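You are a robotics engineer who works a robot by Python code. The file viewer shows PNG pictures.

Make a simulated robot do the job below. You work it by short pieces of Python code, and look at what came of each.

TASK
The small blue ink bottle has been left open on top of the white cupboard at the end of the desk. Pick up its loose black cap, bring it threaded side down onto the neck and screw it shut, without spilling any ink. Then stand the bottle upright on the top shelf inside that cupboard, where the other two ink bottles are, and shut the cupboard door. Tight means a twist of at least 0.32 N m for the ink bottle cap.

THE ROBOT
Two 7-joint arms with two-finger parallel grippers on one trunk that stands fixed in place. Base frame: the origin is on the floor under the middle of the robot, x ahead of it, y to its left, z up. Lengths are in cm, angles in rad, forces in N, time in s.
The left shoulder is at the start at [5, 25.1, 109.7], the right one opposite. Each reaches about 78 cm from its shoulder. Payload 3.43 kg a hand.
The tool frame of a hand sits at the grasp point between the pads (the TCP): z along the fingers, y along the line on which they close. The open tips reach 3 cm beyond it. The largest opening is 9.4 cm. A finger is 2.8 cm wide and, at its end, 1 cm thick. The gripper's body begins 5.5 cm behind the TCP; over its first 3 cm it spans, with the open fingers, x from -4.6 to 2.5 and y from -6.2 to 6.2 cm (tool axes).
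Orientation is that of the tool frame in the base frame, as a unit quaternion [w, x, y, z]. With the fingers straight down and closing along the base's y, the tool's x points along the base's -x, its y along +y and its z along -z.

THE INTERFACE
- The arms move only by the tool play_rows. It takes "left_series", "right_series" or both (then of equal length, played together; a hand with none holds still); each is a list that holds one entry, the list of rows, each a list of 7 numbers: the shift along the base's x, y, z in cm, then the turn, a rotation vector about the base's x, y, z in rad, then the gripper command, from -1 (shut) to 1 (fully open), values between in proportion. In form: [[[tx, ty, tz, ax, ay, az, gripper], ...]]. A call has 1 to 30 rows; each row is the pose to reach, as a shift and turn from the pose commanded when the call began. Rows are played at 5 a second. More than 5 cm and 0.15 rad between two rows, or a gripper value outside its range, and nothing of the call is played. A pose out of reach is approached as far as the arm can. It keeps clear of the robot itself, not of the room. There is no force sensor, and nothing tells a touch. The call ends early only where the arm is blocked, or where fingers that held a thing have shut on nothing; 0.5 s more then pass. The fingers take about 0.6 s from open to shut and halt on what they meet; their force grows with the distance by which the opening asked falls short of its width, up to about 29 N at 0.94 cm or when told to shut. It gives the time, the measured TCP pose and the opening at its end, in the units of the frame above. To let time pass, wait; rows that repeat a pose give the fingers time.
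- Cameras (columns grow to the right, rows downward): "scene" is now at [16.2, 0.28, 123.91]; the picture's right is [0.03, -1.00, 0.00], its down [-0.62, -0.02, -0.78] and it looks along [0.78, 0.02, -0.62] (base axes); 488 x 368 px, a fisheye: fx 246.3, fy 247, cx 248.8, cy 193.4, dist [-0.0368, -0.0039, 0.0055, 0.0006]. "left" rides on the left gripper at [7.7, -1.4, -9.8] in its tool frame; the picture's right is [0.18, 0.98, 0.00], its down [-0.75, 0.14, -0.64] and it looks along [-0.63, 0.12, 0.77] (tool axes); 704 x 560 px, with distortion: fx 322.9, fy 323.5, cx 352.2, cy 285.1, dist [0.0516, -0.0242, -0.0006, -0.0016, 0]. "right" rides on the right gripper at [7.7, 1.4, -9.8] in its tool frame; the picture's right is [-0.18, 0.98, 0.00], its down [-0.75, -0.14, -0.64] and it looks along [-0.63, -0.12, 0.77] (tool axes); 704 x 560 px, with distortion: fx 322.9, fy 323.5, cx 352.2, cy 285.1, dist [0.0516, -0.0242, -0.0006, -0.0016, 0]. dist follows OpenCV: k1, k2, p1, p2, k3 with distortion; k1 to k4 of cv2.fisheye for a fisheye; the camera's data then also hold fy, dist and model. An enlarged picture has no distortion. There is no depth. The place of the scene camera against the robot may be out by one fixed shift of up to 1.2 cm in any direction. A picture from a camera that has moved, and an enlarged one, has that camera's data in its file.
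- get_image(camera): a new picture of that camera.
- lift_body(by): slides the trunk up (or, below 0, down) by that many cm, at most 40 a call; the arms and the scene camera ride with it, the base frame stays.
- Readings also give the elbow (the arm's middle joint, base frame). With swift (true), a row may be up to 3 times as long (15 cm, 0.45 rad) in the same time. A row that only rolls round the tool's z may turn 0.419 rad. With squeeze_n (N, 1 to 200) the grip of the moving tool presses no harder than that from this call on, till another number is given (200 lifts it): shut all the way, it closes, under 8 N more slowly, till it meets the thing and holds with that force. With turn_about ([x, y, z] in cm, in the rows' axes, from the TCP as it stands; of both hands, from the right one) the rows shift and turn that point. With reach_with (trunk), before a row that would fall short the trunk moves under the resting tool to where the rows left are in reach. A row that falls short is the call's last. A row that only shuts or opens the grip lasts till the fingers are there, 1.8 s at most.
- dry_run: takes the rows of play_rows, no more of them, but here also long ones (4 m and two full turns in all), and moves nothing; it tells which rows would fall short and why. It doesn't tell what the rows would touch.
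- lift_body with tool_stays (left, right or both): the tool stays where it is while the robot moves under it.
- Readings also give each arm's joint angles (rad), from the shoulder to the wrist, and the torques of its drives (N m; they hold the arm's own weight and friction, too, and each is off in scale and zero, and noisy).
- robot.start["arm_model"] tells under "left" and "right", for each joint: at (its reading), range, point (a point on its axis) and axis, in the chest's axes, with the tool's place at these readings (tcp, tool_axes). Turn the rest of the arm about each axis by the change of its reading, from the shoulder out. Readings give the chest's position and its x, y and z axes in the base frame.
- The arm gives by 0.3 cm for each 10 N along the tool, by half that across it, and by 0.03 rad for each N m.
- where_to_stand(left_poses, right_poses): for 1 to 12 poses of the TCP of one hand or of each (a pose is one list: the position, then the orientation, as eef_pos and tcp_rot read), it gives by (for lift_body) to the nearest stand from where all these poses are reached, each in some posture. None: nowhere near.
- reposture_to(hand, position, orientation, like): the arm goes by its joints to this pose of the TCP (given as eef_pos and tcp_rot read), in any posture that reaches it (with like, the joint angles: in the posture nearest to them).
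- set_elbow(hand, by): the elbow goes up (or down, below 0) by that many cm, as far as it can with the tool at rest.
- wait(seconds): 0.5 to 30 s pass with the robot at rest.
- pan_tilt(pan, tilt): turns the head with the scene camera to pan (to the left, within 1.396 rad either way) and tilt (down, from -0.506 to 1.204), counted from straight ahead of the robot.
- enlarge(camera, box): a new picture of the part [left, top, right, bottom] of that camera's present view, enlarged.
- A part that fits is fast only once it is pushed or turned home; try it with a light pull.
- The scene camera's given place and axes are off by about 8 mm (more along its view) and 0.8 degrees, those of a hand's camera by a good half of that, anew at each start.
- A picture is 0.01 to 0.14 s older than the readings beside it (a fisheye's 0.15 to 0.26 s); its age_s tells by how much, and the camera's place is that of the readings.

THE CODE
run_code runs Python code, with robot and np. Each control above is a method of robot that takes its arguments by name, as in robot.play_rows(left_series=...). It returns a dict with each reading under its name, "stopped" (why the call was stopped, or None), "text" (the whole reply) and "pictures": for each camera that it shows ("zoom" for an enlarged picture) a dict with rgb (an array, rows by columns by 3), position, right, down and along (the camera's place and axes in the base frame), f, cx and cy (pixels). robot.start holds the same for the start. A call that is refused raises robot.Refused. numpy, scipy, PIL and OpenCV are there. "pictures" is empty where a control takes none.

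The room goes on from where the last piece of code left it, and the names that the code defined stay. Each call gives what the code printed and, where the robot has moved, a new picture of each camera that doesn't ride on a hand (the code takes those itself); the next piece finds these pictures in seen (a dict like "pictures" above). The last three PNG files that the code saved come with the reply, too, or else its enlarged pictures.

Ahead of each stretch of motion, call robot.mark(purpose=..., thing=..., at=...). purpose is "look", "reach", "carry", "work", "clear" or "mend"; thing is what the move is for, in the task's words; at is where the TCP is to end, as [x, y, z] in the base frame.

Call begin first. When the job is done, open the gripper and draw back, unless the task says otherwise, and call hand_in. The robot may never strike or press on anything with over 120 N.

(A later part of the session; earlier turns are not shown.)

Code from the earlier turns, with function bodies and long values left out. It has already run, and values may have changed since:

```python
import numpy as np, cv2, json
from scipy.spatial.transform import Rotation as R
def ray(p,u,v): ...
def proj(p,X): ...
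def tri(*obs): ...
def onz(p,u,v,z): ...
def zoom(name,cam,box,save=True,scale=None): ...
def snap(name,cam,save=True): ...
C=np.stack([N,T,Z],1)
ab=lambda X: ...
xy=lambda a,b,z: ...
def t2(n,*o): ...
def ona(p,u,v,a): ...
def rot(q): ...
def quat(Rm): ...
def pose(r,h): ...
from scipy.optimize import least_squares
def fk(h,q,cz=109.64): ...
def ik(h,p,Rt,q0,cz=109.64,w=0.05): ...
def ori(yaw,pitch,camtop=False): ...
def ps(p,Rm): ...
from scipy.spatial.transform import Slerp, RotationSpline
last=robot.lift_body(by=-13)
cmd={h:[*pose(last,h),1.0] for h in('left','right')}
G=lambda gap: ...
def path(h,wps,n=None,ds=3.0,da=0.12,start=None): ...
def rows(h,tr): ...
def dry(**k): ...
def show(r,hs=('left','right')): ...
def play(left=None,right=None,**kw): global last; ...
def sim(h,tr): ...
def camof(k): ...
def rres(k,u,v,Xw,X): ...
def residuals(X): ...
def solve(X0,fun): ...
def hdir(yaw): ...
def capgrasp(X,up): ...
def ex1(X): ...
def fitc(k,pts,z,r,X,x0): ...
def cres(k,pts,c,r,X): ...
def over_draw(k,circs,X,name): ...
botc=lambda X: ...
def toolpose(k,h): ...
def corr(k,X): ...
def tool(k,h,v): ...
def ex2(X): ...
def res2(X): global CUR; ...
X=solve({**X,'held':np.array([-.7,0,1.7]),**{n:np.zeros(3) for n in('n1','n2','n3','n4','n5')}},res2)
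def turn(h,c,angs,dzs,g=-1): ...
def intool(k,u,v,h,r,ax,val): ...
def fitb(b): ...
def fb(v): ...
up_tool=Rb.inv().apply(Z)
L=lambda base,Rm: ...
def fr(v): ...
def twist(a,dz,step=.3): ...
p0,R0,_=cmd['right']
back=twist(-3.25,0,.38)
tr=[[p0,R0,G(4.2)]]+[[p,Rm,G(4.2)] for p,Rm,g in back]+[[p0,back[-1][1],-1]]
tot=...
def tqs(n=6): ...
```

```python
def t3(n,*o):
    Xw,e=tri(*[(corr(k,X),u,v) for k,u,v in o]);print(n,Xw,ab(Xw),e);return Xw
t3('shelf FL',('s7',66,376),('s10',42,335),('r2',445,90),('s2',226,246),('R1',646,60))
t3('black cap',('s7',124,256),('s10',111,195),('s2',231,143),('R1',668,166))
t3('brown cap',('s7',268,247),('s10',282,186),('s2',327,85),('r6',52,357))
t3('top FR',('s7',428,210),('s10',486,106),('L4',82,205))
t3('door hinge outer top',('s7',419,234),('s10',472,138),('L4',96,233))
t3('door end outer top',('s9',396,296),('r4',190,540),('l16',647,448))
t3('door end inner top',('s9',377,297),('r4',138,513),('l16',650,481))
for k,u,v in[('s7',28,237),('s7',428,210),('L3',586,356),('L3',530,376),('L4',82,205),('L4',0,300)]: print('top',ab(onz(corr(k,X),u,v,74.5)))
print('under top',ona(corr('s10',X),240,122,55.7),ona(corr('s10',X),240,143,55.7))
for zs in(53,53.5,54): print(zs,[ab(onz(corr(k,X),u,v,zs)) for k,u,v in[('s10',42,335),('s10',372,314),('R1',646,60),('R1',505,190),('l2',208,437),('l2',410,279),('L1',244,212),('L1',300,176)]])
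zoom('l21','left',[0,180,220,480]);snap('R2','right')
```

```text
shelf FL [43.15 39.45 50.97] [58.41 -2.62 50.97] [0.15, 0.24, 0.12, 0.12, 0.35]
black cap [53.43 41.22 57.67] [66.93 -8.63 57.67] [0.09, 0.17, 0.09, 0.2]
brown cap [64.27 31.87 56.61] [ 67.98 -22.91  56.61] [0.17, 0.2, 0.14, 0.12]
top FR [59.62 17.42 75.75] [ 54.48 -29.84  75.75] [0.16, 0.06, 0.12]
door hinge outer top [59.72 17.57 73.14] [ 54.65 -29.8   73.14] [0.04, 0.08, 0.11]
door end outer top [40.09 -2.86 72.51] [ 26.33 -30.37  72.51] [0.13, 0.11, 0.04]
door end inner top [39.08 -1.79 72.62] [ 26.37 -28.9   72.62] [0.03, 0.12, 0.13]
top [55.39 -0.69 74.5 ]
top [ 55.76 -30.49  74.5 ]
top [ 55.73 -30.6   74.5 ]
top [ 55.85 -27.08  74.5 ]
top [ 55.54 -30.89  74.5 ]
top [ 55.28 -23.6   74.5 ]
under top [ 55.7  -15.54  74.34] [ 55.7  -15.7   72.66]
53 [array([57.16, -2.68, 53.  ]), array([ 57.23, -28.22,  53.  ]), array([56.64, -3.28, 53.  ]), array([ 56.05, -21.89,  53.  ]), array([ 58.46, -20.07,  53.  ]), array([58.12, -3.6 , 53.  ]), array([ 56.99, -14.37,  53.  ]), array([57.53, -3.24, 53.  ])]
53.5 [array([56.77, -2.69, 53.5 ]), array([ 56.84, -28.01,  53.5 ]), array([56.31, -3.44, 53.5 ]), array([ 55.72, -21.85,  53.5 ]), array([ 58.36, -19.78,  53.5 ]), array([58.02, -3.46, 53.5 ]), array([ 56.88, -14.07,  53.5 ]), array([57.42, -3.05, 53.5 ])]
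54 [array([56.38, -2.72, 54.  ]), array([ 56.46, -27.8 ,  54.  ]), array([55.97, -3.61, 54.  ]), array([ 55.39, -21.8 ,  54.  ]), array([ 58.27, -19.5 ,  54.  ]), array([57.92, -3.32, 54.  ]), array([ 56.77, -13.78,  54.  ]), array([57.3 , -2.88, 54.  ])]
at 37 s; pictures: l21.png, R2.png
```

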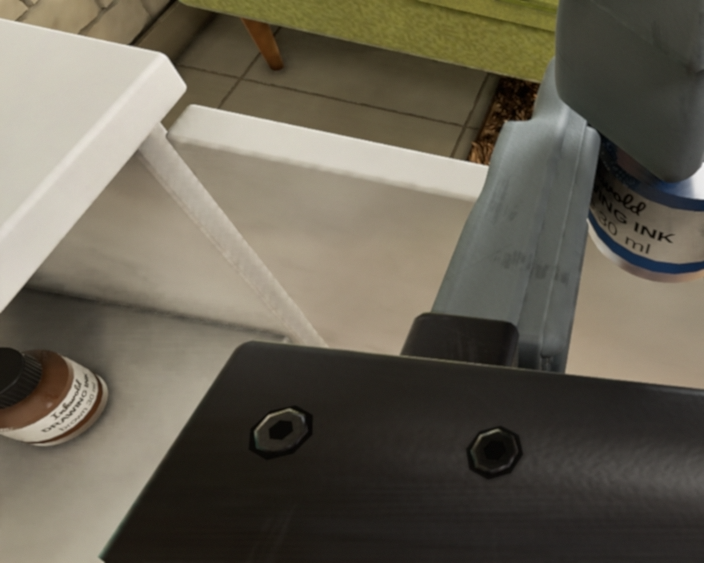

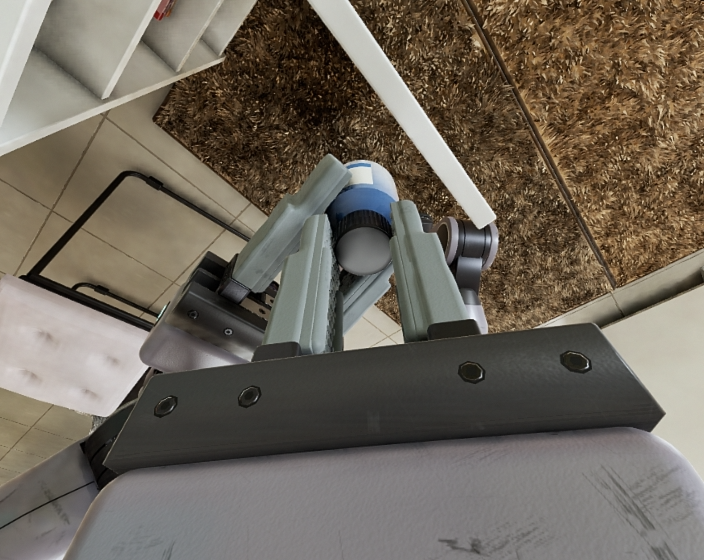

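```python
for u,v in[(150,335),(0,275),(110,415)]: print('chair',onz(corr('R2',X),u,v,46))
print(onz(corr('R2',X),127,173,0))
H=np.array([55.55,-30.45])
def doorpose(ang,rad,off,z,yaw,pitch):
    t=np.radians(ang);d=np.array([-np.sin(t),np.cos(t)]);no=np.array([-np.cos(t),-np.sin(t)])
    Rm=ori(yaw,pitch,True);n3=xy(*no,0)
    cs=np.array([Rm.apply([sx*1.36,sy*1.0,3.0]) for sx in(1,-1) for sy in(1,-1)]);tip=Rm.apply([0,0,3.])
    lead=-((cs-tip)@n3).min()
    return [xy(*(H+rad*d+(off+lead)*no),z)-tip,Rm,-1]
p0,R0,_=cmd['right']
rel=[[p0,R0,G(4.4)],[p0+[0,0,1],R0,G(4.4)],[p0+[0,0,2.8],R0,G(4.4)]]
ready=doorpose(90,20,2.5,69,88,50)
Rm1=Slerp([0,1],R.concatenate([R0,ready[1]]))(.5)
w=[(L(xy(42,-17,77.5),ori(-18,15,True)),ori(-18,15,True),-1),(L(xy(46,-16,66),ori(8,15,True)),ori(8,15,True),-1),(L(xy(53,-15.8,56),ori(30,15,True)),ori(30,15,True),-1)]
trl=path('left',w,ds=2.8);n=len(trl)
trr=rel+path('right',[(np.array([46,-3,86.]),Rm1,G(2)),ready],n=n,start=rel[-1])
trl=[list(cmd['left'])]*3+trl
print(len(trl));sim('left',trl[2::2]+[[L(xy(65.5,-15.8,52),ori(38,15,True)),ori(38,15,True),-1]]);sim('right',trr[::2]);dry(left=trl,right=trr)
dry(left=trl+[[L(xy(65.5,-15.8,zz),ori(38,15,True)),ori(38,15,True),-1] for zz in(53.5,51)],right=trr+[trr[-1]]*2)
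```

```text
chair [-6.35 53.83 46.  ]
chair [10.27 76.02 46.  ]
chair [-42.43  77.59  46.  ]
[12.58 74.78  0.  ]
16
[-1.1   2.43  0.61  2.34 -0.49 -0.84 -0.86] 0.0 tcp [43.61 10.17 82.07] wr [29.55 21.96 86.99] el [ 26.45  43.64 105.81] cam [37.25 15.5  93.62]
[-1.08  2.32  0.51  2.49 -0.45 -1.04 -0.94] 0.0 tcp [41.07 14.86 81.7 ] wr [25.15 24.   86.61] el [ 24.31  46.17 105.1 ] cam [33.87 19.   93.24]
[-1.13  2.44  0.41  2.49 -0.41 -1.37 -0.82] 1.42 tcp [40.1  18.42 80.34] wr [23.58 23.83 84.11] el [ 26.85  43.61 104.88] cam [32.15 20.78 91.88]
[-1.13  2.55  0.36  2.48 -0.23 -1.46 -0.7 ] 2.76 tcp [40.89 19.65 75.56] wr [23.48 23.47 83.35] el [ 28.41  41.22 105.58] cam [32.63 20.33 87.1 ]
[-1.13  2.55  0.33  2.4  -0.1  -1.35 -0.61] 7.33 tcp [41.96 20.87 69.38] wr [25.5  24.49 82.22] el [ 28.39  41.27 105.54] cam [33.73 19.82 80.92]
[-1.13  2.55  0.31  2.3   0.03 -1.25 -0.54] 10.69 tcp [43.79 22.6  64.6 ] wr [27.86 25.5  81.36] el [ 28.38  41.3  105.53] cam [35.87 20.11 76.14]
[-1.13  2.55  0.3   2.19  0.17 -1.13 -0.49] 13.85 tcp [46.35 24.8  60.14] wr [30.62 26.83 80.64] el [ 28.37  41.32 105.51] cam [38.99 20.97 71.68]
[-1.13  2.55  0.21  1.88  0.28 -0.86 -0.45] 17.06 tcp [56.06 34.03 55.07] wr [37.7  32.69 79.58] el [ 28.3   41.46 105.43] cam [49.52 28.92 66.62]
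[ 1.79 -0.21 -1.56  0.99 -1.37  1.66  1.  ] 0.0 tcp [45.05  8.98 86.98] wr [ 45.05   8.98 105.98] el [ 32.97 -17.07 102.95] cam [53.86 10.84 97.98]
[ 1.84 -0.22 -1.53  0.94 -1.35  1.71  0.98] 0.0 tcp [45.05  8.98 89.78] wr [ 45.05   8.98 108.78] el [ 32.5  -16.63 104.32] cam [ 53.86  10.84 100.78]
[ 1.81  0.01 -1.5   1.26 -1.39  1.62  0.9 ] 0.0 tcp [45.1   4.51 89.47] wr [ 44.07   3.06 108.39] el [ 33.84 -23.56 103.93] cam [ 52.88   6.88 101.12]
[ 1.75  0.25 -1.47  1.52 -1.45  1.51  0.71] 0.0 tcp [45.43 -0.22 88.27] wr [ 43.41  -3.79 106.83] el [ 33.75 -30.6  102.17] cam [ 51.7    2.48 100.74]
[ 1.67  0.41 -1.45  1.66 -1.49  1.39  0.47] 0.0 tcp [45.89 -2.79 86.5 ] wr [ 43.4   -8.6  104.41] el [ 32.9  -35.08  99.76] cam [50.55 -0.16 99.66]
[ 1.57  0.49 -1.43  1.7  -1.53  1.25  0.2 ] 0.0 tcp [46.4  -3.21 83.8 ] wr [ 43.97 -11.22 100.86] el [ 32.19 -37.28  96.9 ] cam [49.48 -1.05 97.51]
[ 1.43  0.52 -1.43  1.67 -1.54  1.1  -0.14] 0.0 tcp [47.3  -2.91 79.08] wr [ 45.45 -12.97  95.09] el [ 31.54 -38.18  93.07] cam [48.88 -1.59 93.14]
[ 1.26  0.47 -1.41  1.5  -1.48  0.98 -0.58] 0.0 tcp [48.86 -1.62 72.96] wr [ 48.1  -13.45  87.81] el [ 31.17 -36.82  88.53] cam [49.14 -1.47 87.17]
left hand would fall short: row 6, 7, 9, 10, 11, 12, 13, 14, 15, 16 (row 6: joint 4 at its end (1 is at the shoulder); short by 1.7 cm and 0.07 rad; another posture of the arm reaches the last pose; with reach_with the robot looks for a place from which the rows are in reach)
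left hand would fall short: row 6, 7, 9, 10, 11, 12, 13, 14, 15, 16, 17, 18 (row 6: joint 4 at its end (1 is at the shoulder); short by 1.7 cm and 0.07 rad; another posture of the arm reaches the last pose; with reach_with the robot looks for a place from which the rows are in reach)
at 37 s; pictures: scene
```

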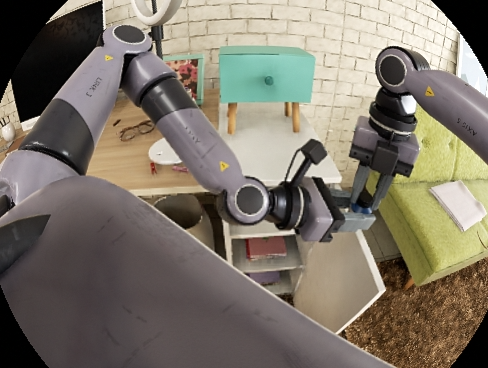

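```python
trr=rel+path('right',[(np.array([46,-3,86.]),Rm1,G(2)),ready],start=rel[-1])
r=dry(right=trr)
if 'every row' in r['text']:
    robot.mark(purpose='clear',thing='black cap',at=ready[0].tolist())
    play(right=trr)
BOX=[((55.5,100),(-31,-.5),(0,74.5)),((54.3,110),(-.5,120),(71,76.5)),((26.3,55.5),(-30.5,-28.9),(0,72.7)),((60,80),(2,20),(74,135))]
def sd(pts):
    q=pts@C;o=[]
    for bx in BOX:
        lo,hi=np.array(bx).T;o.append(np.linalg.norm(np.maximum(np.maximum(lo-q,q-hi),0),axis=1))
    return np.min(o,0)
def clear(q):
    p,Rm,pts,_=fk('left',q,96.63)
    S=[(pts[1]*(1-t)+pts[3]*t,6.5) for t in(.5,1)]+[(pts[3]*(1-t)+pts[5]*t,5.5) for t in(.25,.5,.75,1)]
    S+=[(p+Rm@np.array(v),r_) for v,r_ in[((0,0,1.5),4),((0,3,-8),4),((0,-3,-8),4),((9,-1.5,-10.5),3),((0,0,-12),5)]]
    return (sd(np.array([s[0] for s in S]))-np.array([s[1] for s in S])).min(),p,np.degrees(np.arccos((Rm@up_tool)[2]))
q0=np.array(last['left_joint angles']);res=[]
for a_,b_,z_,yw in[(45,-12,62,-20),(46,-14,60,-10),(47,-15,58,0),(49,-15.5,57,15),(52,-15.8,56,28),(44,-12,66,-30)]:
    for sd0 in([-.3,.6,-.2,1.8,-.5,-.8,-1.5],[0,.7,-.6,1.8,-.7,-1,-1.4],[.3,.8,-1,1.8,-.7,-1.2,-1.2],[.7,.8,-1.5,1.8,-.5,-1.3,-1]):
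        q1,e=ik('left',L(xy(a_,b_,z_),ori(yw,15,True)),ori(yw,15,True),np.array(sd0),96.63)
        o=[clear(q0+(q1-q0)*t) for t in np.linspace(0,1,25)];pp=np.array([x[1] for x in o])
        print((a_,b_,z_,yw),q1,'e %.2f clr %.1f len %.0f tilt %.0f'%(e,min(x[0] for x in o),np.linalg.norm(np.diff(pp,axis=0),axis=1).sum(),max(x[2] for x in o)),fk('left',q1,96.63)[2][3])
zoom('l22','left',[235,150,475,370]);snap('R3','right')
```

```text
every row is in reach
right [49.37 -0.82 70.93] ab [ 34.33 -35.49  70.93] err [-0.02  0.29 -0.37] [ 0.12 -0.23  0.02] gap 0.0 
  q [1.213, 0.436, -1.407, 1.433, -1.463, 0.956, -0.705] tq [12.06, -0.06, 6.4, 2.13, 0.13, -0.46, -0.06] elb [31.22, -35.8, 87.03]
t 41.3 chest [0.01, 0.02, 96.63] stopped None
code36:17: RuntimeWarning: invalid value encountered in arccos
  return (sd(np.array([s[0] for s in S]))-np.array([s[1] for s in S])).min(),p,np.degrees(np.arccos((Rm@up_tool)[2]))
(45, -12, 62, -20) [-0.39  0.85 -0.4   2.14 -0.8  -0.33 -1.73] e 0.00 clr -4.0 len 47 tilt 13 [-0.95 47.04 77.3 ]
(45, -12, 62, -20) [-0.17  1.06 -0.72  2.14 -1.01 -0.53 -1.36] e 0.00 clr -4.0 len 48 tilt 13 [ 3.79 50.4  80.87]
(45, -12, 62, -20) [ 0.2   1.18 -1.17  2.14 -1.05 -0.71 -1.18] e 0.00 clr -4.0 len 53 tilt 14 [ 8.38 51.9  83.98]
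(45, -12, 62, -20) [ 0.66  1.2  -1.7   2.14 -1.05 -0.86 -1.06] e 0.00 clr -4.0 len 60 tilt 15 [12.51 52.15 86.57]
(46, -14, 60, -10) [-0.29  0.69 -0.5   2.06 -0.85 -0.51 -1.78] e 0.00 clr -4.0 len 57 tilt 14 [ 0.   43.28 73.5 ]
(46, -14, 60, -10) [-0.09  0.88 -0.79  2.06 -0.93 -0.7  -1.51] e 0.00 clr -4.0 len 58 tilt 14 [ 4.66 47.12 76.5 ]
(46, -14, 60, -10) [ 0.23  1.   -1.19  2.06 -0.93 -0.89 -1.32] e 0.00 clr -4.0 len 62 tilt 15 [ 9.77 49.2  79.72]
(46, -14, 60, -10) [ 0.67  1.03 -1.71  2.06 -0.9  -1.08 -1.14] e 0.00 clr -4.0 len 68 tilt 14 [15.25 49.62 83.1 ]
(47, -15, 58, 0) [-0.23  0.53 -0.54  1.96 -0.96 -0.65 -1.75] e 0.00 clr -4.0 len 66 tilt 16 [ 0.56 39.27 70.75]
(47, -15, 58, 0) [-0.05  0.72 -0.82  1.96 -0.95 -0.86 -1.54] e 0.00 clr -4.0 len 67 tilt 16 [ 5.26 43.64 73.26]
(47, -15, 58, 0) [ 0.24  0.85 -1.2   1.96 -0.9  -1.06 -1.36] e 0.00 clr -4.0 len 70 tilt 15 [10.75 46.25 76.4 ]
(47, -15, 58, 0) [ 0.65  0.88 -1.69  1.96 -0.8  -1.26 -1.16] e 0.00 clr -4.0 len 76 tilt 14 [17.08 46.87 80.22]
(49, -15.5, 57, 15) [-0.15  0.36 -0.57  1.84 -1.06 -0.89 -1.72] e 0.00 clr -4.7 len 77 tilt 19 [ 2.49 34.67 68.48]
(49, -15.5, 57, 15) [ 0.01  0.54 -0.81  1.84 -0.97 -1.09 -1.57] e 0.00 clr -5.0 len 77 tilt 18 [ 6.62 39.07 70.32]
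(49, -15.5, 57, 15) [ 0.27  0.68 -1.16  1.84 -0.84 -1.29 -1.4 ] e 0.00 clr -5.0 len 80 tilt 17 [12.12 42.29 73.33]
(49, -15.5, 57, 15) [ 0.64  0.73 -1.63  1.84 -0.66 -1.49 -1.18] e 0.00 clr -4.9 len 84 tilt 14 [18.86 43.4  77.61]
(52, -15.8, 56, 28) [-0.03  0.24 -0.56  1.67 -1.11 -1.06 -1.66] e 0.00 clr -5.0 len 88 tilt 22 [ 5.8  31.26 67.45]
(52, -15.8, 56, 28) [ 0.1   0.4  -0.78  1.67 -0.98 -1.24 -1.55] e 0.00 clr -5.0 len 88 tilt 21 [ 9.1  35.28 68.9 ]
(52, -15.8, 56, 28) [ 0.31  0.54 -1.1   1.67 -0.8  -1.43 -1.39] e 0.00 clr -5.0 len 90 tilt 19 [13.99 38.79 71.71]
(52, -15.8, 56, 28) [ 0.65  0.61 -1.56  1.68 -0.55 -1.61 -1.16] e 0.00 clr -5.0 len 93 tilt 15 [20.38 40.41 76.19]
(44, -12, 66, -30) [-0.38  1.06 -0.35  2.23 -0.68 -0.23 -1.7 ] e 0.00 clr -1.8 len 38 tilt 12 [ 1.04 50.76 81.93]
(44, -12, 66, -30) [-0.21  1.21 -0.6   2.23 -0.99 -0.35 -1.31] e 0.00 clr -1.8 len 38 tilt 11 [ 4.19 52.52 84.91]
(44, -12, 66, -30) [ 0.22  1.32 -1.1   2.23 -1.1  -0.51 -1.09] e 0.00 clr -3.1 len 44 tilt 13 [ 7.85 53.52 88.02]
(44, -12, 66, -30) [ 0.69  1.35 -1.62  2.23 -1.13 -0.61 -1.  ] e 0.00 clr -3.9 len 51 tilt 15 [10.36 53.68 89.98]
at 41 s; pictures: scene, l22.png, R3.png
```

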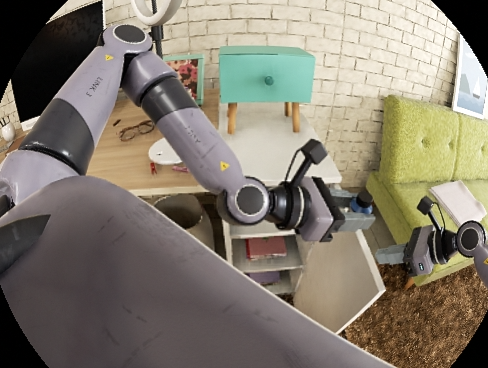

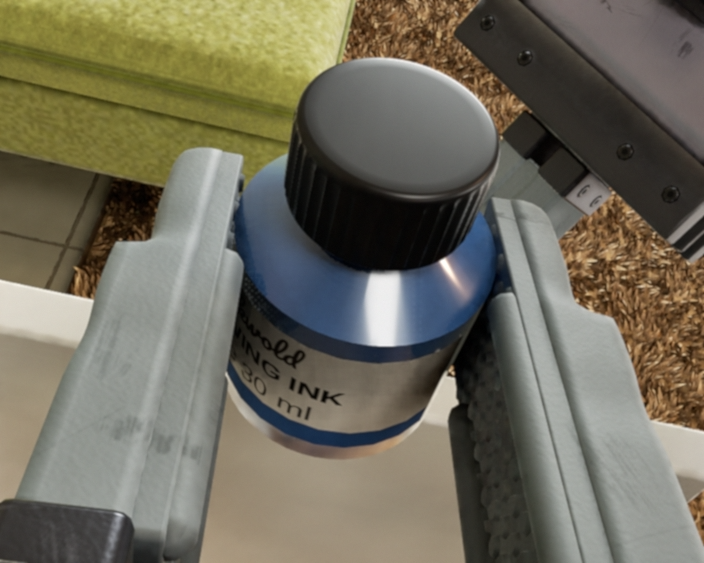

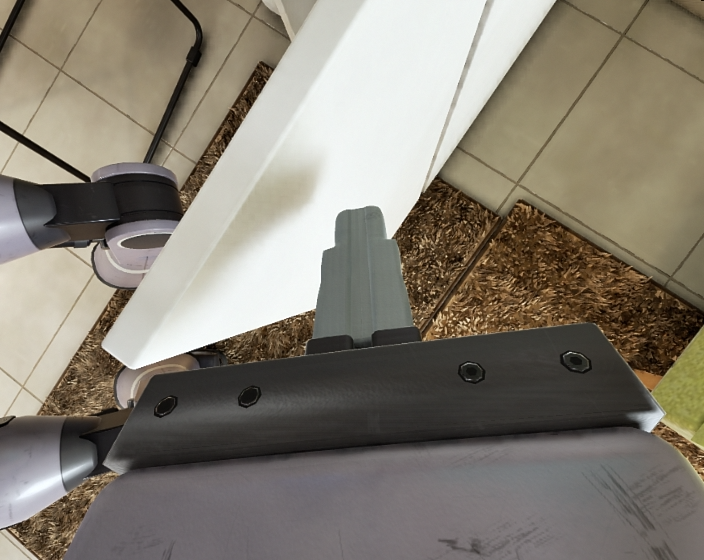

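```python
def W(wr,yw):
    Rm=ori(yw,15,True);return [np.array(wr,float)+Rm.apply([0,0,19]),Rm,-1]
def Bp(a,b,z,yw):
    Rm=ori(yw,15,True);return [L(xy(a,b,z),Rm),Rm,-1]
def hclear(tr):
    S=[((0,0,1.5),4),((0,3,-8),4),((0,-3,-8),4),((9,-1.5,-10.5),3),((0,0,-12),5),((0,0,-19),5.5)]
    return min((sd(np.array([p+Rm.apply(v) for v,_ in S]))-np.array([s[1] for s in S])).min() for p,Rm,g in tr)
cands={}
for nm,ws in dict(
 a=[W((23,35,84),-45),W((21,35,74),-40),W((25,26,65),-10)],
 b=[W((22,40,83),-50),W((20,39,73),-45),W((25,28,65),-15)],
 c=[W((24,38,86),-45),W((22,39,76),-45),W((25,28,65),-15)],
 d=[W((19,35,80),-40),W((19,33,70),-30),W((25,24,65),-5)],
 e=[W((21,43,82),-55),W((19,42,71),-50),W((25,28,65),-15)]).items():
    tr=path('left',ws+[Bp(53,-15.8,56,28)],ds=3.0);cands[nm]=tr
    print(nm,len(tr),'clr',round(hclear(tr),1));dry(left=tr+[Bp(65.5,-15.8,53.5,38),Bp(65.5,-15.8,51,38)])
```

```text
a 20 clr -1.1
every row is in reach
b 22 clr -1.1
every row is in reach
c 21 clr -1.1
every row is in reach
d 19 clr -1.1
left hand would fall short: row 3, 4 (row 3: joint 4 at its end (1 is at the shoulder); short by 1.8 cm and 0.0 rad; another posture of the arm reaches the last pose; with reach_with the robot looks for a place from which the rows are in reach)
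e 24 clr -1.1
every row is in reach
at 41 s; pictures: scene
```

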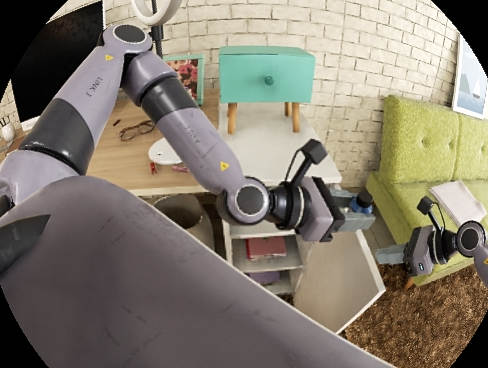

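```python
tr=path('left',[W((23,36.5,85),-45),W((21,36.5,75),-42),W((25,27,65),-12),Bp(54,-15.8,56,28)],ds=2.8)
cl=[round(hclear([t]),1) for t in tr];print(cl)
r=dry(left=tr+[Bp(65.5,-15.8,53.5,38),Bp(65.5,-15.8,51,38)])
if 'every row' in r['text'] and min(cl[:-4])>3:
    robot.mark(purpose='carry',thing='blue ink bottle',at=Bp(65.5,-15.8,52,38)[0].tolist())
    play(left=tr);snap('L5','left');zoom('s19','scene',[200,150,340,280])
```

```text
[np.float64(6.7), np.float64(8.9), np.float64(10.7), np.float64(8.8), np.float64(7.6), np.float64(6.9), np.float64(6.3), np.float64(5.8), np.float64(5.9), np.float64(6.2), np.float64(6.7), np.float64(7.4), np.float64(6.2), np.float64(4.7), np.float64(3.5), np.float64(2.3), np.float64(1.3), np.float64(0.2), np.float64(-0.8), np.float64(-1.7), np.float64(-2.1)]
every row is in reach
at 41 s; pictures: scene
```

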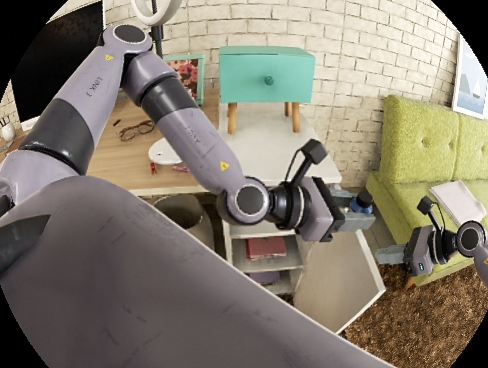

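```python
BOX=[((55.5,100),(-31,-.5),(72.6,74.5)),((57,100),(-31,-.5),(0,53)),((57,100),(-2.8,-.5),(0,74)),((57,100),(-31,-28.3),(0,74))]+BOX[1:]
cl=np.array([hclear([t]) for t in tr]);print(cl)
if cl[:-2].min()>3:
    robot.mark(purpose='carry',thing='blue ink bottle',at=Bp(65.5,-15.8,52,38)[0].tolist())
    play(left=tr);snap('L5','left');zoom('s19','scene',[200,150,340,280])
```

```text
[ 6.66  8.92 10.67  8.84  7.63  6.91  6.33  5.76  5.94  6.23  6.73  7.36  8.42  8.33  7.1   6.05  5.08  4.21  3.46  2.85  2.6 ]
left [47.58 26.23 59.08] ab [ 52.19 -15.1   59.08] err [-0.17  0.07  0.01] [-0.28  0.43  0.18] gap 3.96 
  q [0.073, 0.37, -0.681, 1.658, -0.981, -1.147, -1.593] tq [8.7, 1.36, 2.79, 6.61, -1.12, -0.07, 0.0] elb [8.4, 34.57, 68.34]
t 46.0 chest [0.01, 0.01, 96.6] stopped None
at 46 s; pictures: scene, L5.png, s19.png
```

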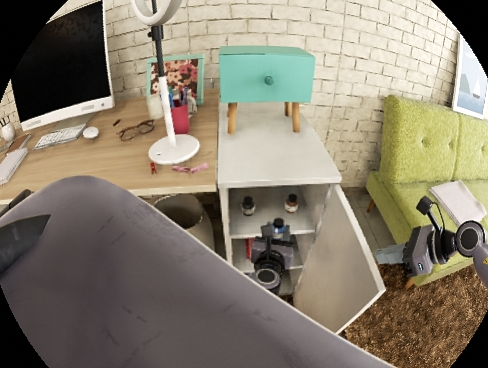

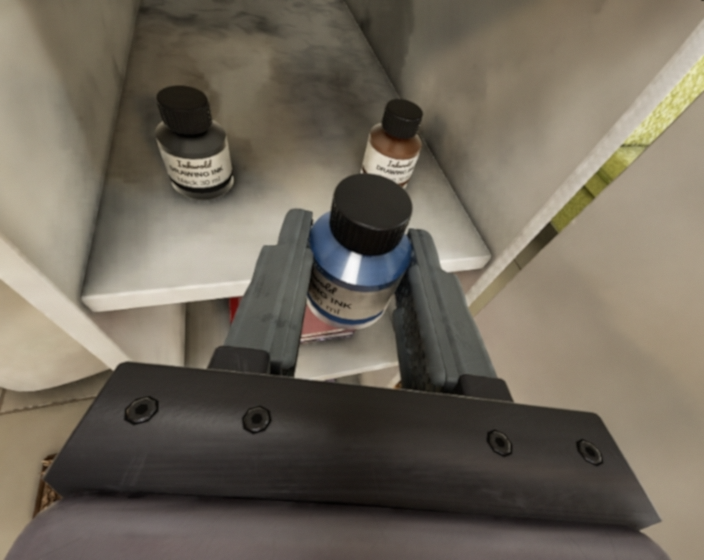

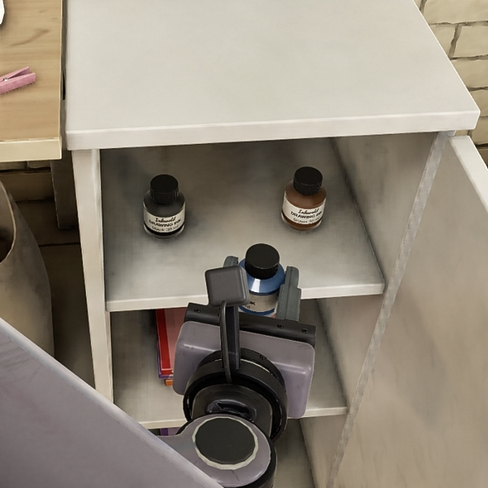

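```python
zoom('l23','left',[125,75,275,210]);zoom('l24','left',[330,85,460,195])
t3('shelf FL',('s19',106,302),('L5',82,296),('r2',445,90),('R1',646,60))
t3('shelf FR',('s19',384,283),('L5',492,255),('l21',287,338))
t3('black cap',('s19',163.5,184),('L5',181,97),('R1',668,166))
t3('brown cap',('s19',308,176),('L5',403,108),('r6',52,357))
pl,Rl=pose(last,'left')
for u,v in[(206,271),(240,266),(211,304),(246,302)]:
    c=intool('s19',u,v,'left',last,1,-1.45+(-1.4 if u<220 else 1.4));print(c)
```

```text
shelf FL [42.98 39.2  51.45] [58.11 -2.67 51.45] [0.07, 0.27, 0.2, 0.36]
shelf FR [61.51 20.66 51.88] [ 58.1  -28.89  51.88] [0.16, 0.18, 0.21]
black cap [53.05 40.81 58.14] [66.37 -8.65 58.14] [0.11, 0.06, 0.15]
brown cap [63.99 31.58 57.35] [ 67.58 -22.92  57.35] [0.21, 0.31, 0.23]
[ 11.4   -2.85 -14.24]
[ 23.26  -0.05 -30.46]
[ 4.8  -2.85 -8.66]
[ 14.41  -0.05 -20.56]
at 46 s; pictures: l23.png, l24.png
```

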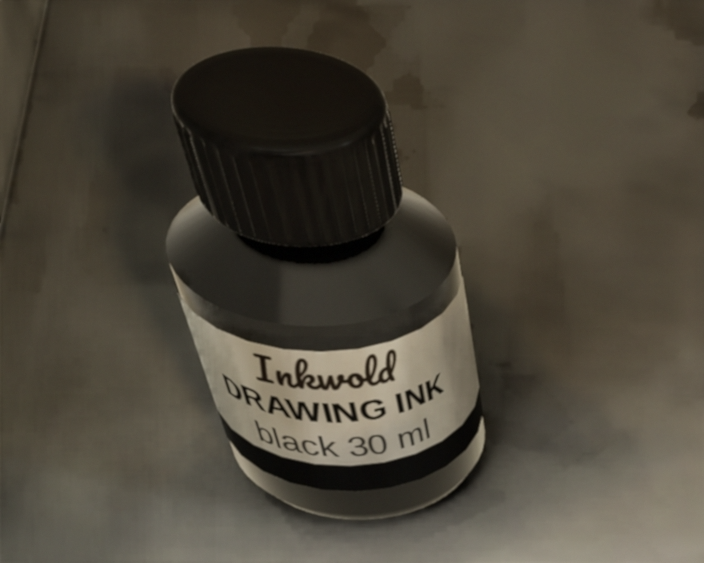

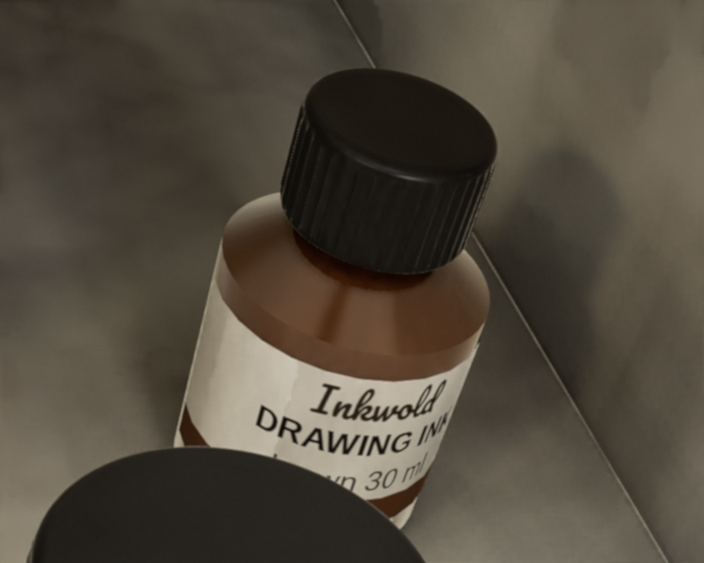

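```python
def fitbot(k,sh,base,top,x0):
    def f(v):
        r=[cres(k,sh,v[:3]+[0,0,X['hb'][1]],X['rb'][1],X),cres(k,top,v[:3]+[0,0,v[3]],X['hc'][1],X)]
        if base:r.append(cres(k,base,v[:3]+[0,0,.1],X['rb'][1],X))
        return np.concatenate(r)/.002
    s=least_squares(f,[*x0,5.85]);print(k,s.x,ab(s.x[:3]),np.abs(s.fun).max());return s.x
k1=fitbot('l23',[(165,247),(458,250),(300,326)],[(360,519),(485,435),(231,450)],[(171,100),(270,47),(388,108),(285,153)],[53,40.8,52])
k2=fitbot('l24',[(221,245),(490,298),(380,355)],[],[(303,107),(375,68),(497,148),(420,181)],[64,31.6,52])
k3=fitbot('l22',[(236,228),(494,262),(375,347)],[(335,459)],[(293,115),(378,58),(500,148),(415,202)],[45,9,79]);p,Rm=toolpose('l22','left');print(Rm.inv().apply(k3[:3]-p))
zs=(k1[2]+k2[2])/2;print(zs)
if abs(zs-51.8)<.5:
    tr=path('left',[Bp(59,-15.8,54,33),Bp(65.7,-15.8,zs+1.0,38)],ds=2.2)
    play(left=tr);snap('L6','left');zoom('s20','scene',[220,160,330,260])
```

```text
l23 [53.45 41.2  52.08  5.79] [66.93 -8.66 52.08] 0.5293198871271642
l24 [63.38 31.42 52.13  5.76] [ 67.04 -22.6   52.13] 0.586713080628322
l22 [44.93  9.08 79.19  5.82] [ 38.19 -25.35  79.19] 2.4619605047763042
[-2.42 -0.01  2.58]
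52.103626753723134
left [56.03 34.32 56.01] ab [ 63.89 -15.35  56.01] err [-0.17  0.15 -0.17] [0.02 0.23 0.04] gap 3.96 
  q [0.333, 0.3, -0.593, 1.169, -0.963, -1.023, -1.44] tq [12.12, 2.0, 2.27, 6.61, -1.02, -0.26, -0.04] elb [16.28, 33.02, 70.15]
t 47.7 chest [0.01, 0.01, 96.6] stopped None
at 48 s; pictures: scene, L6.png, s20.png
```

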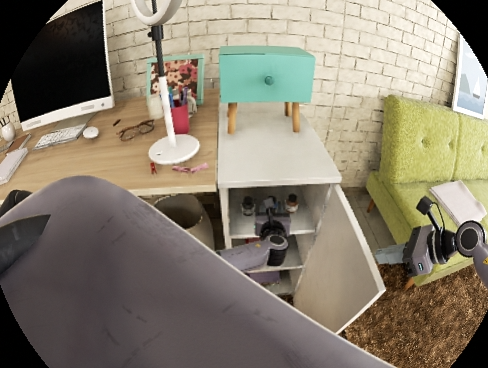

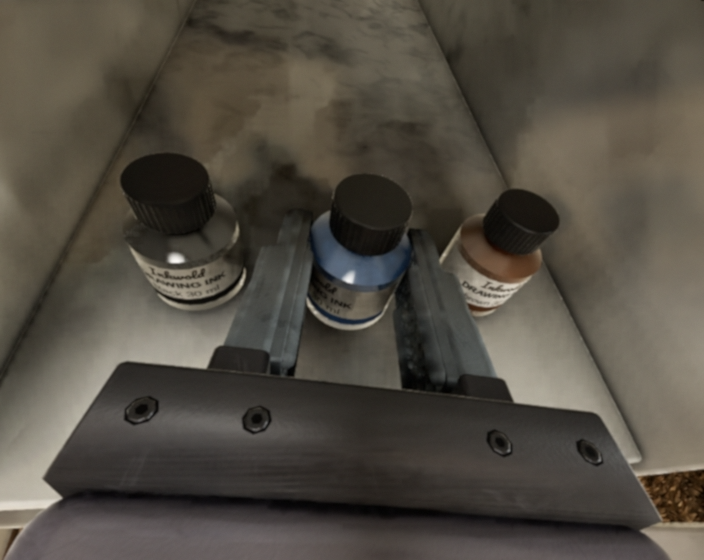

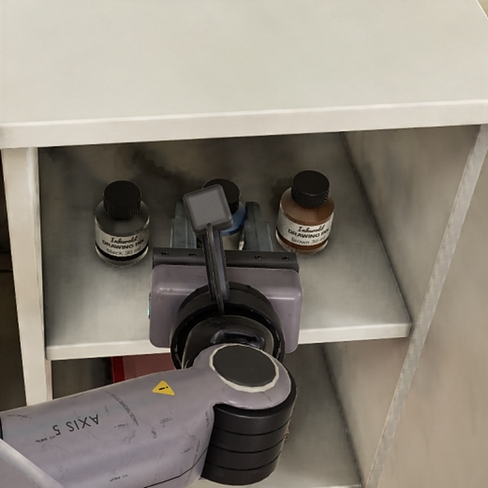

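```python
p0,R0,_=cmd['left']
play(left=[[p0-[0,0,d],R0,-1] for d in(.3,.65,.9,1.0)])
zoom('l25','left',[100,130,600,350])
```

```text
left [56.05 34.36 55.28] ab [ 63.93 -15.34  55.28] err [-0.15  0.19  0.1 ] [-0.09  0.26 -0.06] gap 3.96 
  q [0.34, 0.29, -0.602, 1.122, -0.986, -1.011, -1.4] tq [12.57, 1.91, 2.19, 6.05, -0.99, -0.18, -0.02] elb [16.0, 32.38, 70.03]
t 48.7 chest [0.01, 0.01, 96.6] stopped None
at 49 s; pictures: scene, l25.png
```

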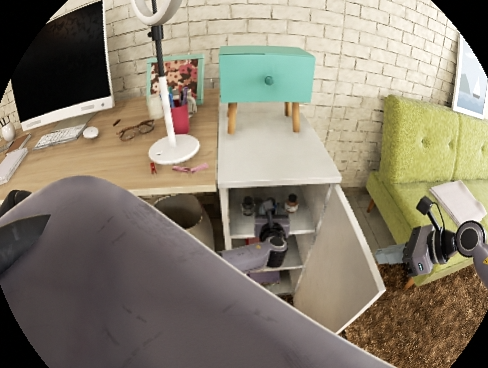

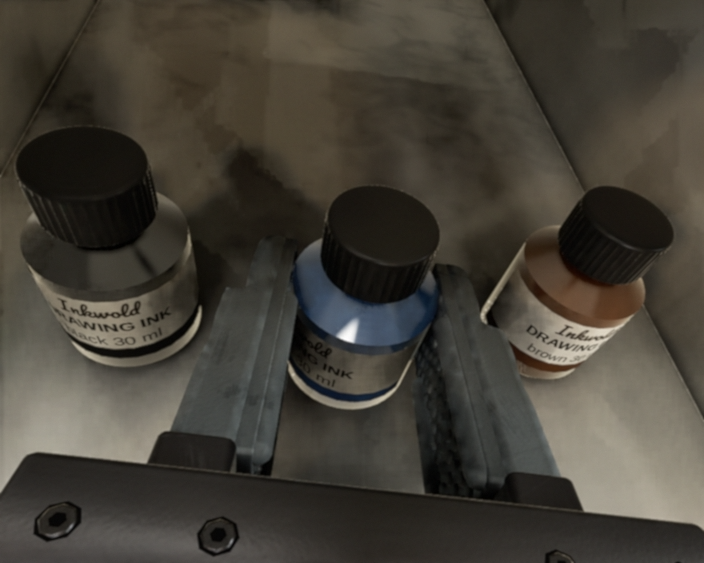

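```python
k1=fitbot('l25',[(21,243),(191,235),(100,295)],[(125,365),(202,312)],[(16,168),(78,126),(149,165),(88,201)],[53,40.8,52])
k2=fitbot('l25',[(523,256),(645,295),(595,321)],[(545,379)],[(582,210),(615,186),(673,228),(640,251)],[64,31.6,52])
k3=fitbot('l25',[(292,280),(441,300),(370,347)],[(348,409)],[(328,218),(378,185),(439,237),(392,268)],[57.5,35.5,52])
rest=k3[2]-(k1[2]+k2[2])/2;print(rest)
d=float(np.clip(rest+.08,.12,.4));p0,R0,_=cmd['left']
play(left=[[p0-[0,0,d*f],R0,-1] for f in(.6,1.0)])
```

```text
l25 [53.74 41.3  51.78  5.85] [67.21 -8.8  51.78] 3.5522427356953963
l25 [63.51 31.35 51.93  5.78] [ 67.08 -22.74  51.93] 1.9471309376741275
l25 [57.5  35.45 52.14  5.72] [ 65.73 -15.59  52.14] 1.9418485517768658
0.2808434574000671
left [56.14 34.26 55.04] ab [ 63.92 -15.47  55.04] err [-0.06  0.09  0.22] [ 0.03  0.13 -0.14] gap 3.96 
  q [0.344, 0.288, -0.604, 1.11, -0.995, -1.007, -1.389] tq [10.89, 1.44, 1.7, 4.17, -0.46, 0.19, 0.01] elb [16.48, 32.31, 70.05]
t 49.3 chest [-0.03, -0.0, 96.61] stopped None
at 49 s; pictures: scene
```

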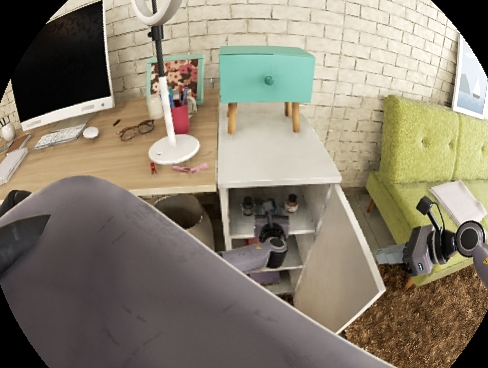

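```python
p0,R0,_=cmd['left'];g=G(5.6)
s0=[p0+[0,0,.15],R0,g]
e=W((12,44,70),-22);e[2]=G(7)
tr=[s0]+path('left',[(p0-5*hdir(38)+[0,0,1.0],R0,g),(p0-12.5*hdir(38)+[0,0,2.5],ori(30,15,True),g),e],ds=2.8,start=s0)
print(np.array([hclear([t]) for t in tr]),[ab(t[0]) for t in tr[:4]]);r=dry(left=tr)
if 'every row' in r['text']:
    robot.mark(purpose='clear',thing='blue ink bottle',at=e[0].tolist())
    play(left=tr);zoom('s21','scene',[220,160,330,260]);snap('L7','left')
```

```text
[-2.42 -2.21 -1.76 -1.29 -0.53  1.27  2.56  3.78  4.99  6.15  5.33  4.96  5.27  5.36  4.69] [array([ 63.9 , -15.58,  54.97]), array([ 62.6 , -15.42,  55.18]), array([ 60.  , -15.1 ,  55.62]), array([ 57.26, -14.8 ,  56.1 ])]
every row is in reach
left [28.97 37.31 65.07] ab [46.87  5.9  65.07] err [-0.05  0.19 -0.01] [-0.26  0.54 -0.08] gap 6.87 
  q [-0.681, 1.644, -0.67, 2.065, -1.677, -0.993, -0.407] tq [3.79, 9.98, 1.93, 2.46, -0.31, -1.06, -0.05] elb [7.03, 55.02, 96.52]
t 52.8 chest [-0.0, 0.02, 96.64] stopped None
at 53 s; pictures: scene, s21.png, L7.png
```

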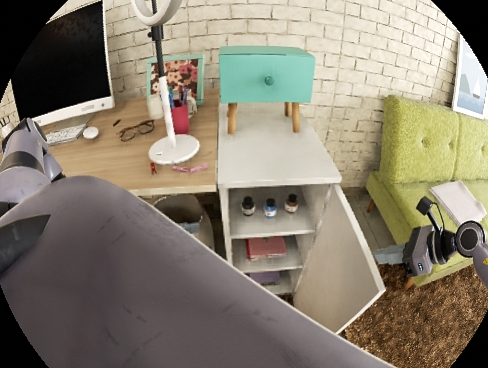

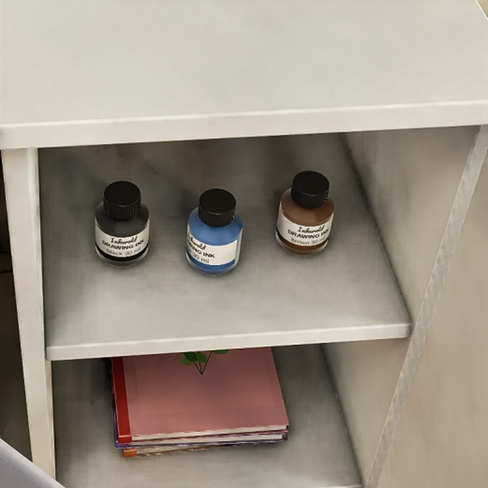

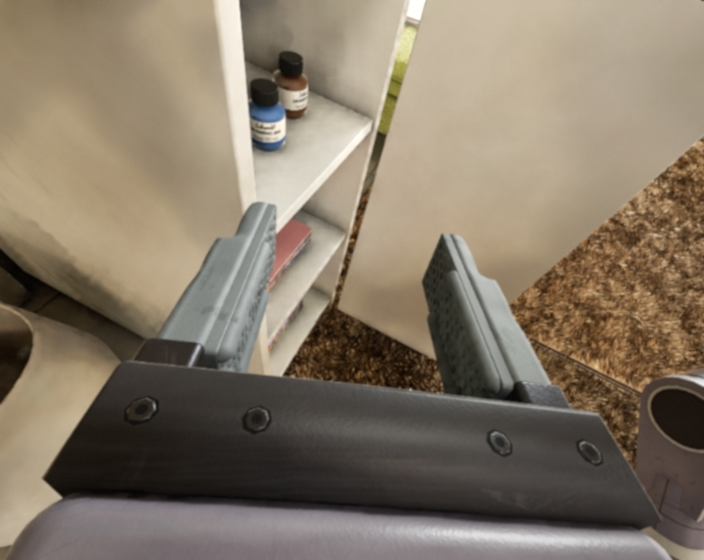

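```python
def dp(ang,off=0):
    f=1-ang/90;return doorpose(ang,20-2*f,off,69,88-36*f,50-22*f)
tr=[dp(90,1.2),dp(90,0.1)]+[dp(a) for a in(87,82,76,69,62,55,48,41,34,27,21,15.5,11,7.5,5,3)]
r=dry(right=tr+[dp(0),dp(0,-1.2)])
if 'every row' in r['text']:
    robot.mark(purpose='work',thing='cupboard door',at=dp(0)[0].tolist())
    play(right=tr);snap('L8','left');snap('R4','right');zoom('s22','scene',[200,150,360,280])
```

```text
right hand would fall short: row 18, 19, 20 (row 18: the arm would meet the robot's body; short by 0.7 cm and 0.017 rad; no clear posture reaches the last pose from here; with reach_with the robot looks for a place from which the rows are in reach)
at 53 s; pictures: scene
```

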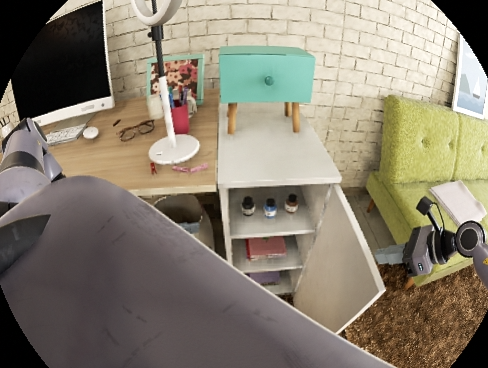

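```python
def mk(r1,y1,p1):
    def dp(ang,off=0):
        f=1-ang/90;return doorpose(ang,20+(r1-20)*f,off,69,88+(y1-88)*f,50+(p1-50)*f)
    return dp
ANG=(87,82,76,69,62,55,48,41,34,27,21,15.5,11,7.5,5,3)
for c_ in[(18,68,28),(16,65,28),(15,62,30),(14,60,30)]:
    dp=mk(*c_);print(c_);dry(right=[dp(90,1.2),dp(90,0.1)]+[dp(a) for a in ANG]+[dp(0),dp(0,-1.5)])
```

```text
(18, 68, 28)
right hand would fall short: row 19, 20 (row 19: the arm would meet the robot's body; short by 0.6 cm and 0.017 rad; the last pose is in reach with the trunk moved by -10.0 cm; with reach_with the robot looks for a place from which the rows are in reach)
(16, 65, 28)
right hand would fall short: row 20 (row 20: the arm would meet the robot's body; short by 1.3 cm and 0.0 rad; the last pose is in reach with the trunk moved by -5.0 cm; with reach_with the robot looks for a place from which the rows are in reach)
(15, 62, 30)
right hand would fall short: row 20 (row 20: the arm would meet the robot's body; short by 1.2 cm and 0.0 rad; the last pose is in reach with the trunk moved by -5.0 cm; with reach_with the robot looks for a place from which the rows are in reach)
(14, 60, 30)
right hand would fall short: row 20 (row 20: the arm would meet the robot's body; short by 0.7 cm and 0.0 rad; the last pose is in reach with the trunk moved by -5.0 cm; with reach_with the robot looks for a place from which the rows are in reach)
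at 53 s; pictures: scene
```

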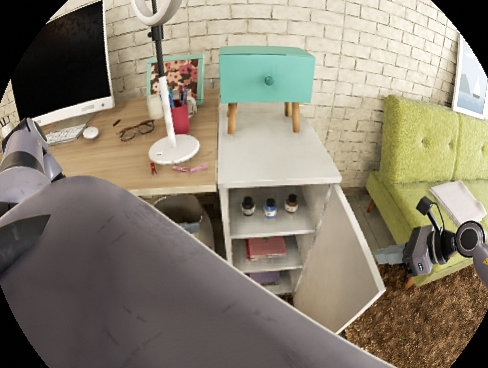

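```python
for c_ in[(15,72,28),(14,70,28),(13,68,28),(12,66,28)]:
    dp=mk(*c_);print(c_);tr=[dp(90,1.2),dp(90,0.1)]+[dp(a) for a in ANG];r=dry(right=tr+[dp(0),dp(0,-1.2)])
    if 'every row' in r['text']: break
if 'every row' in r['text']:
    p,Rm,_=dp(0);print('body corners a',[ab(p+Rm.apply([x,y,-5.5])) for x in(2.5,-2.5) for y in(-5.5,5.5)],ab(p+Rm.apply([9,0,-8.5])))
    robot.mark(purpose='work',thing='cupboard door',at=dp(0)[0].tolist())
    play(right=tr);snap('L8','left');snap('R4','right');zoom('s22','scene',[200,150,360,280])
```

```text
(15, 72, 28)
every row is in reach
body corners a [array([ 46.39, -13.42,  75.2 ]), array([ 51.38, -23.22,  75.2 ]), array([ 44.3 , -14.49,  70.78]), array([ 49.29, -24.29,  70.78])] [ 49.24 -18.14  82.35]
right [48.01 24.7  70.3 ] ab [ 51.41 -16.48  70.3 ] err [-0.06  0.06 -0.14] [-0.2   0.04 -0.11] gap 0.0 
  q [1.065, -0.216, -1.433, 0.958, -1.901, 0.426, -0.246] tq [11.13, -4.14, 5.05, 3.44, -0.1, -0.84, -0.09] elb [30.11, -16.93, 82.94]
t 56.7 chest [-0.0, 0.01, 96.65] stopped None
at 57 s; pictures: scene, L8.png, R4.png, s22.png
```

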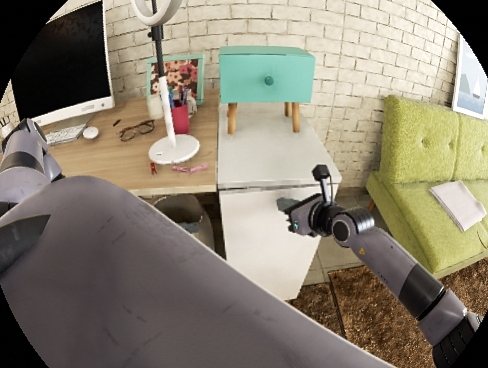

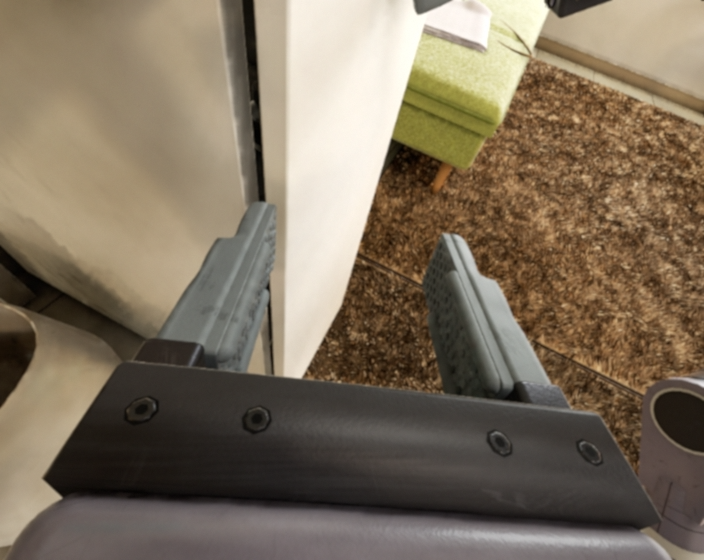

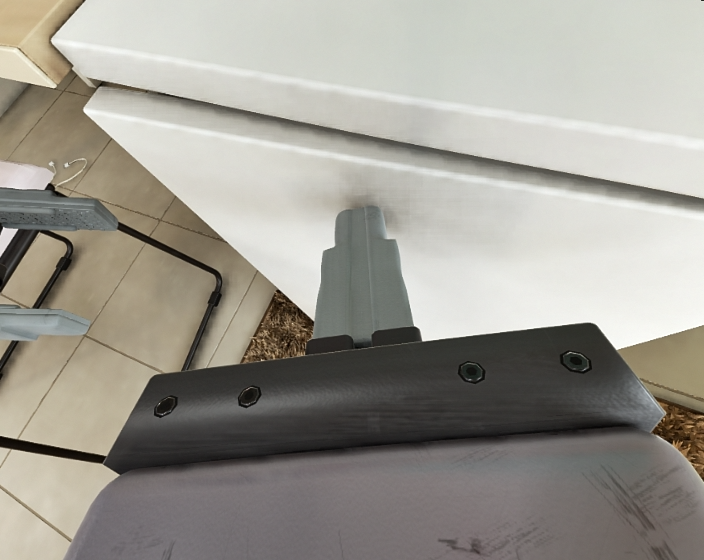

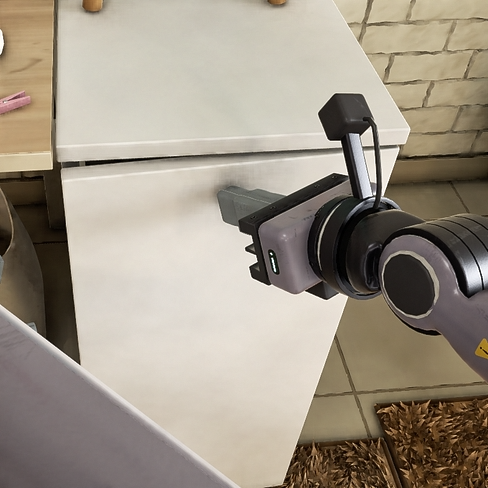

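```python
print(ab(onz(corr('R4',X),83,108,72.5)),ab(onz(corr('R4',X),100,86,72.5)),ab(onz(corr('R4',X),52,38,74.5)))
play(right=[dp(1.8),dp(.7),dp(0),dp(0,-.25)])
zoom('l26','left',[180,0,340,200]);zoom('r12','right',[20,10,220,170]);zoom('s23','scene',[200,150,360,280])
```

```text
[54.07 -1.62 72.5 ] [55.46 -1.58 72.5 ] [55.66 -0.98 74.5 ]
right [48.75 25.15 70.22] ab [ 52.26 -16.69  70.22] err [-0.09 -0.14 -0.19] [-0.21  0.21  0.17] gap 0.0 
  q [1.065, -0.253, -1.417, 0.888, -1.836, 0.414, -0.326] tq [11.78, -4.82, 5.66, 2.05, -0.15, -1.26, -0.13] elb [29.92, -15.88, 83.1]
t 57.8 chest [-0.03, -0.02, 96.65] stopped None
at 58 s; pictures: scene, l26.png, r12.png, s23.png
```

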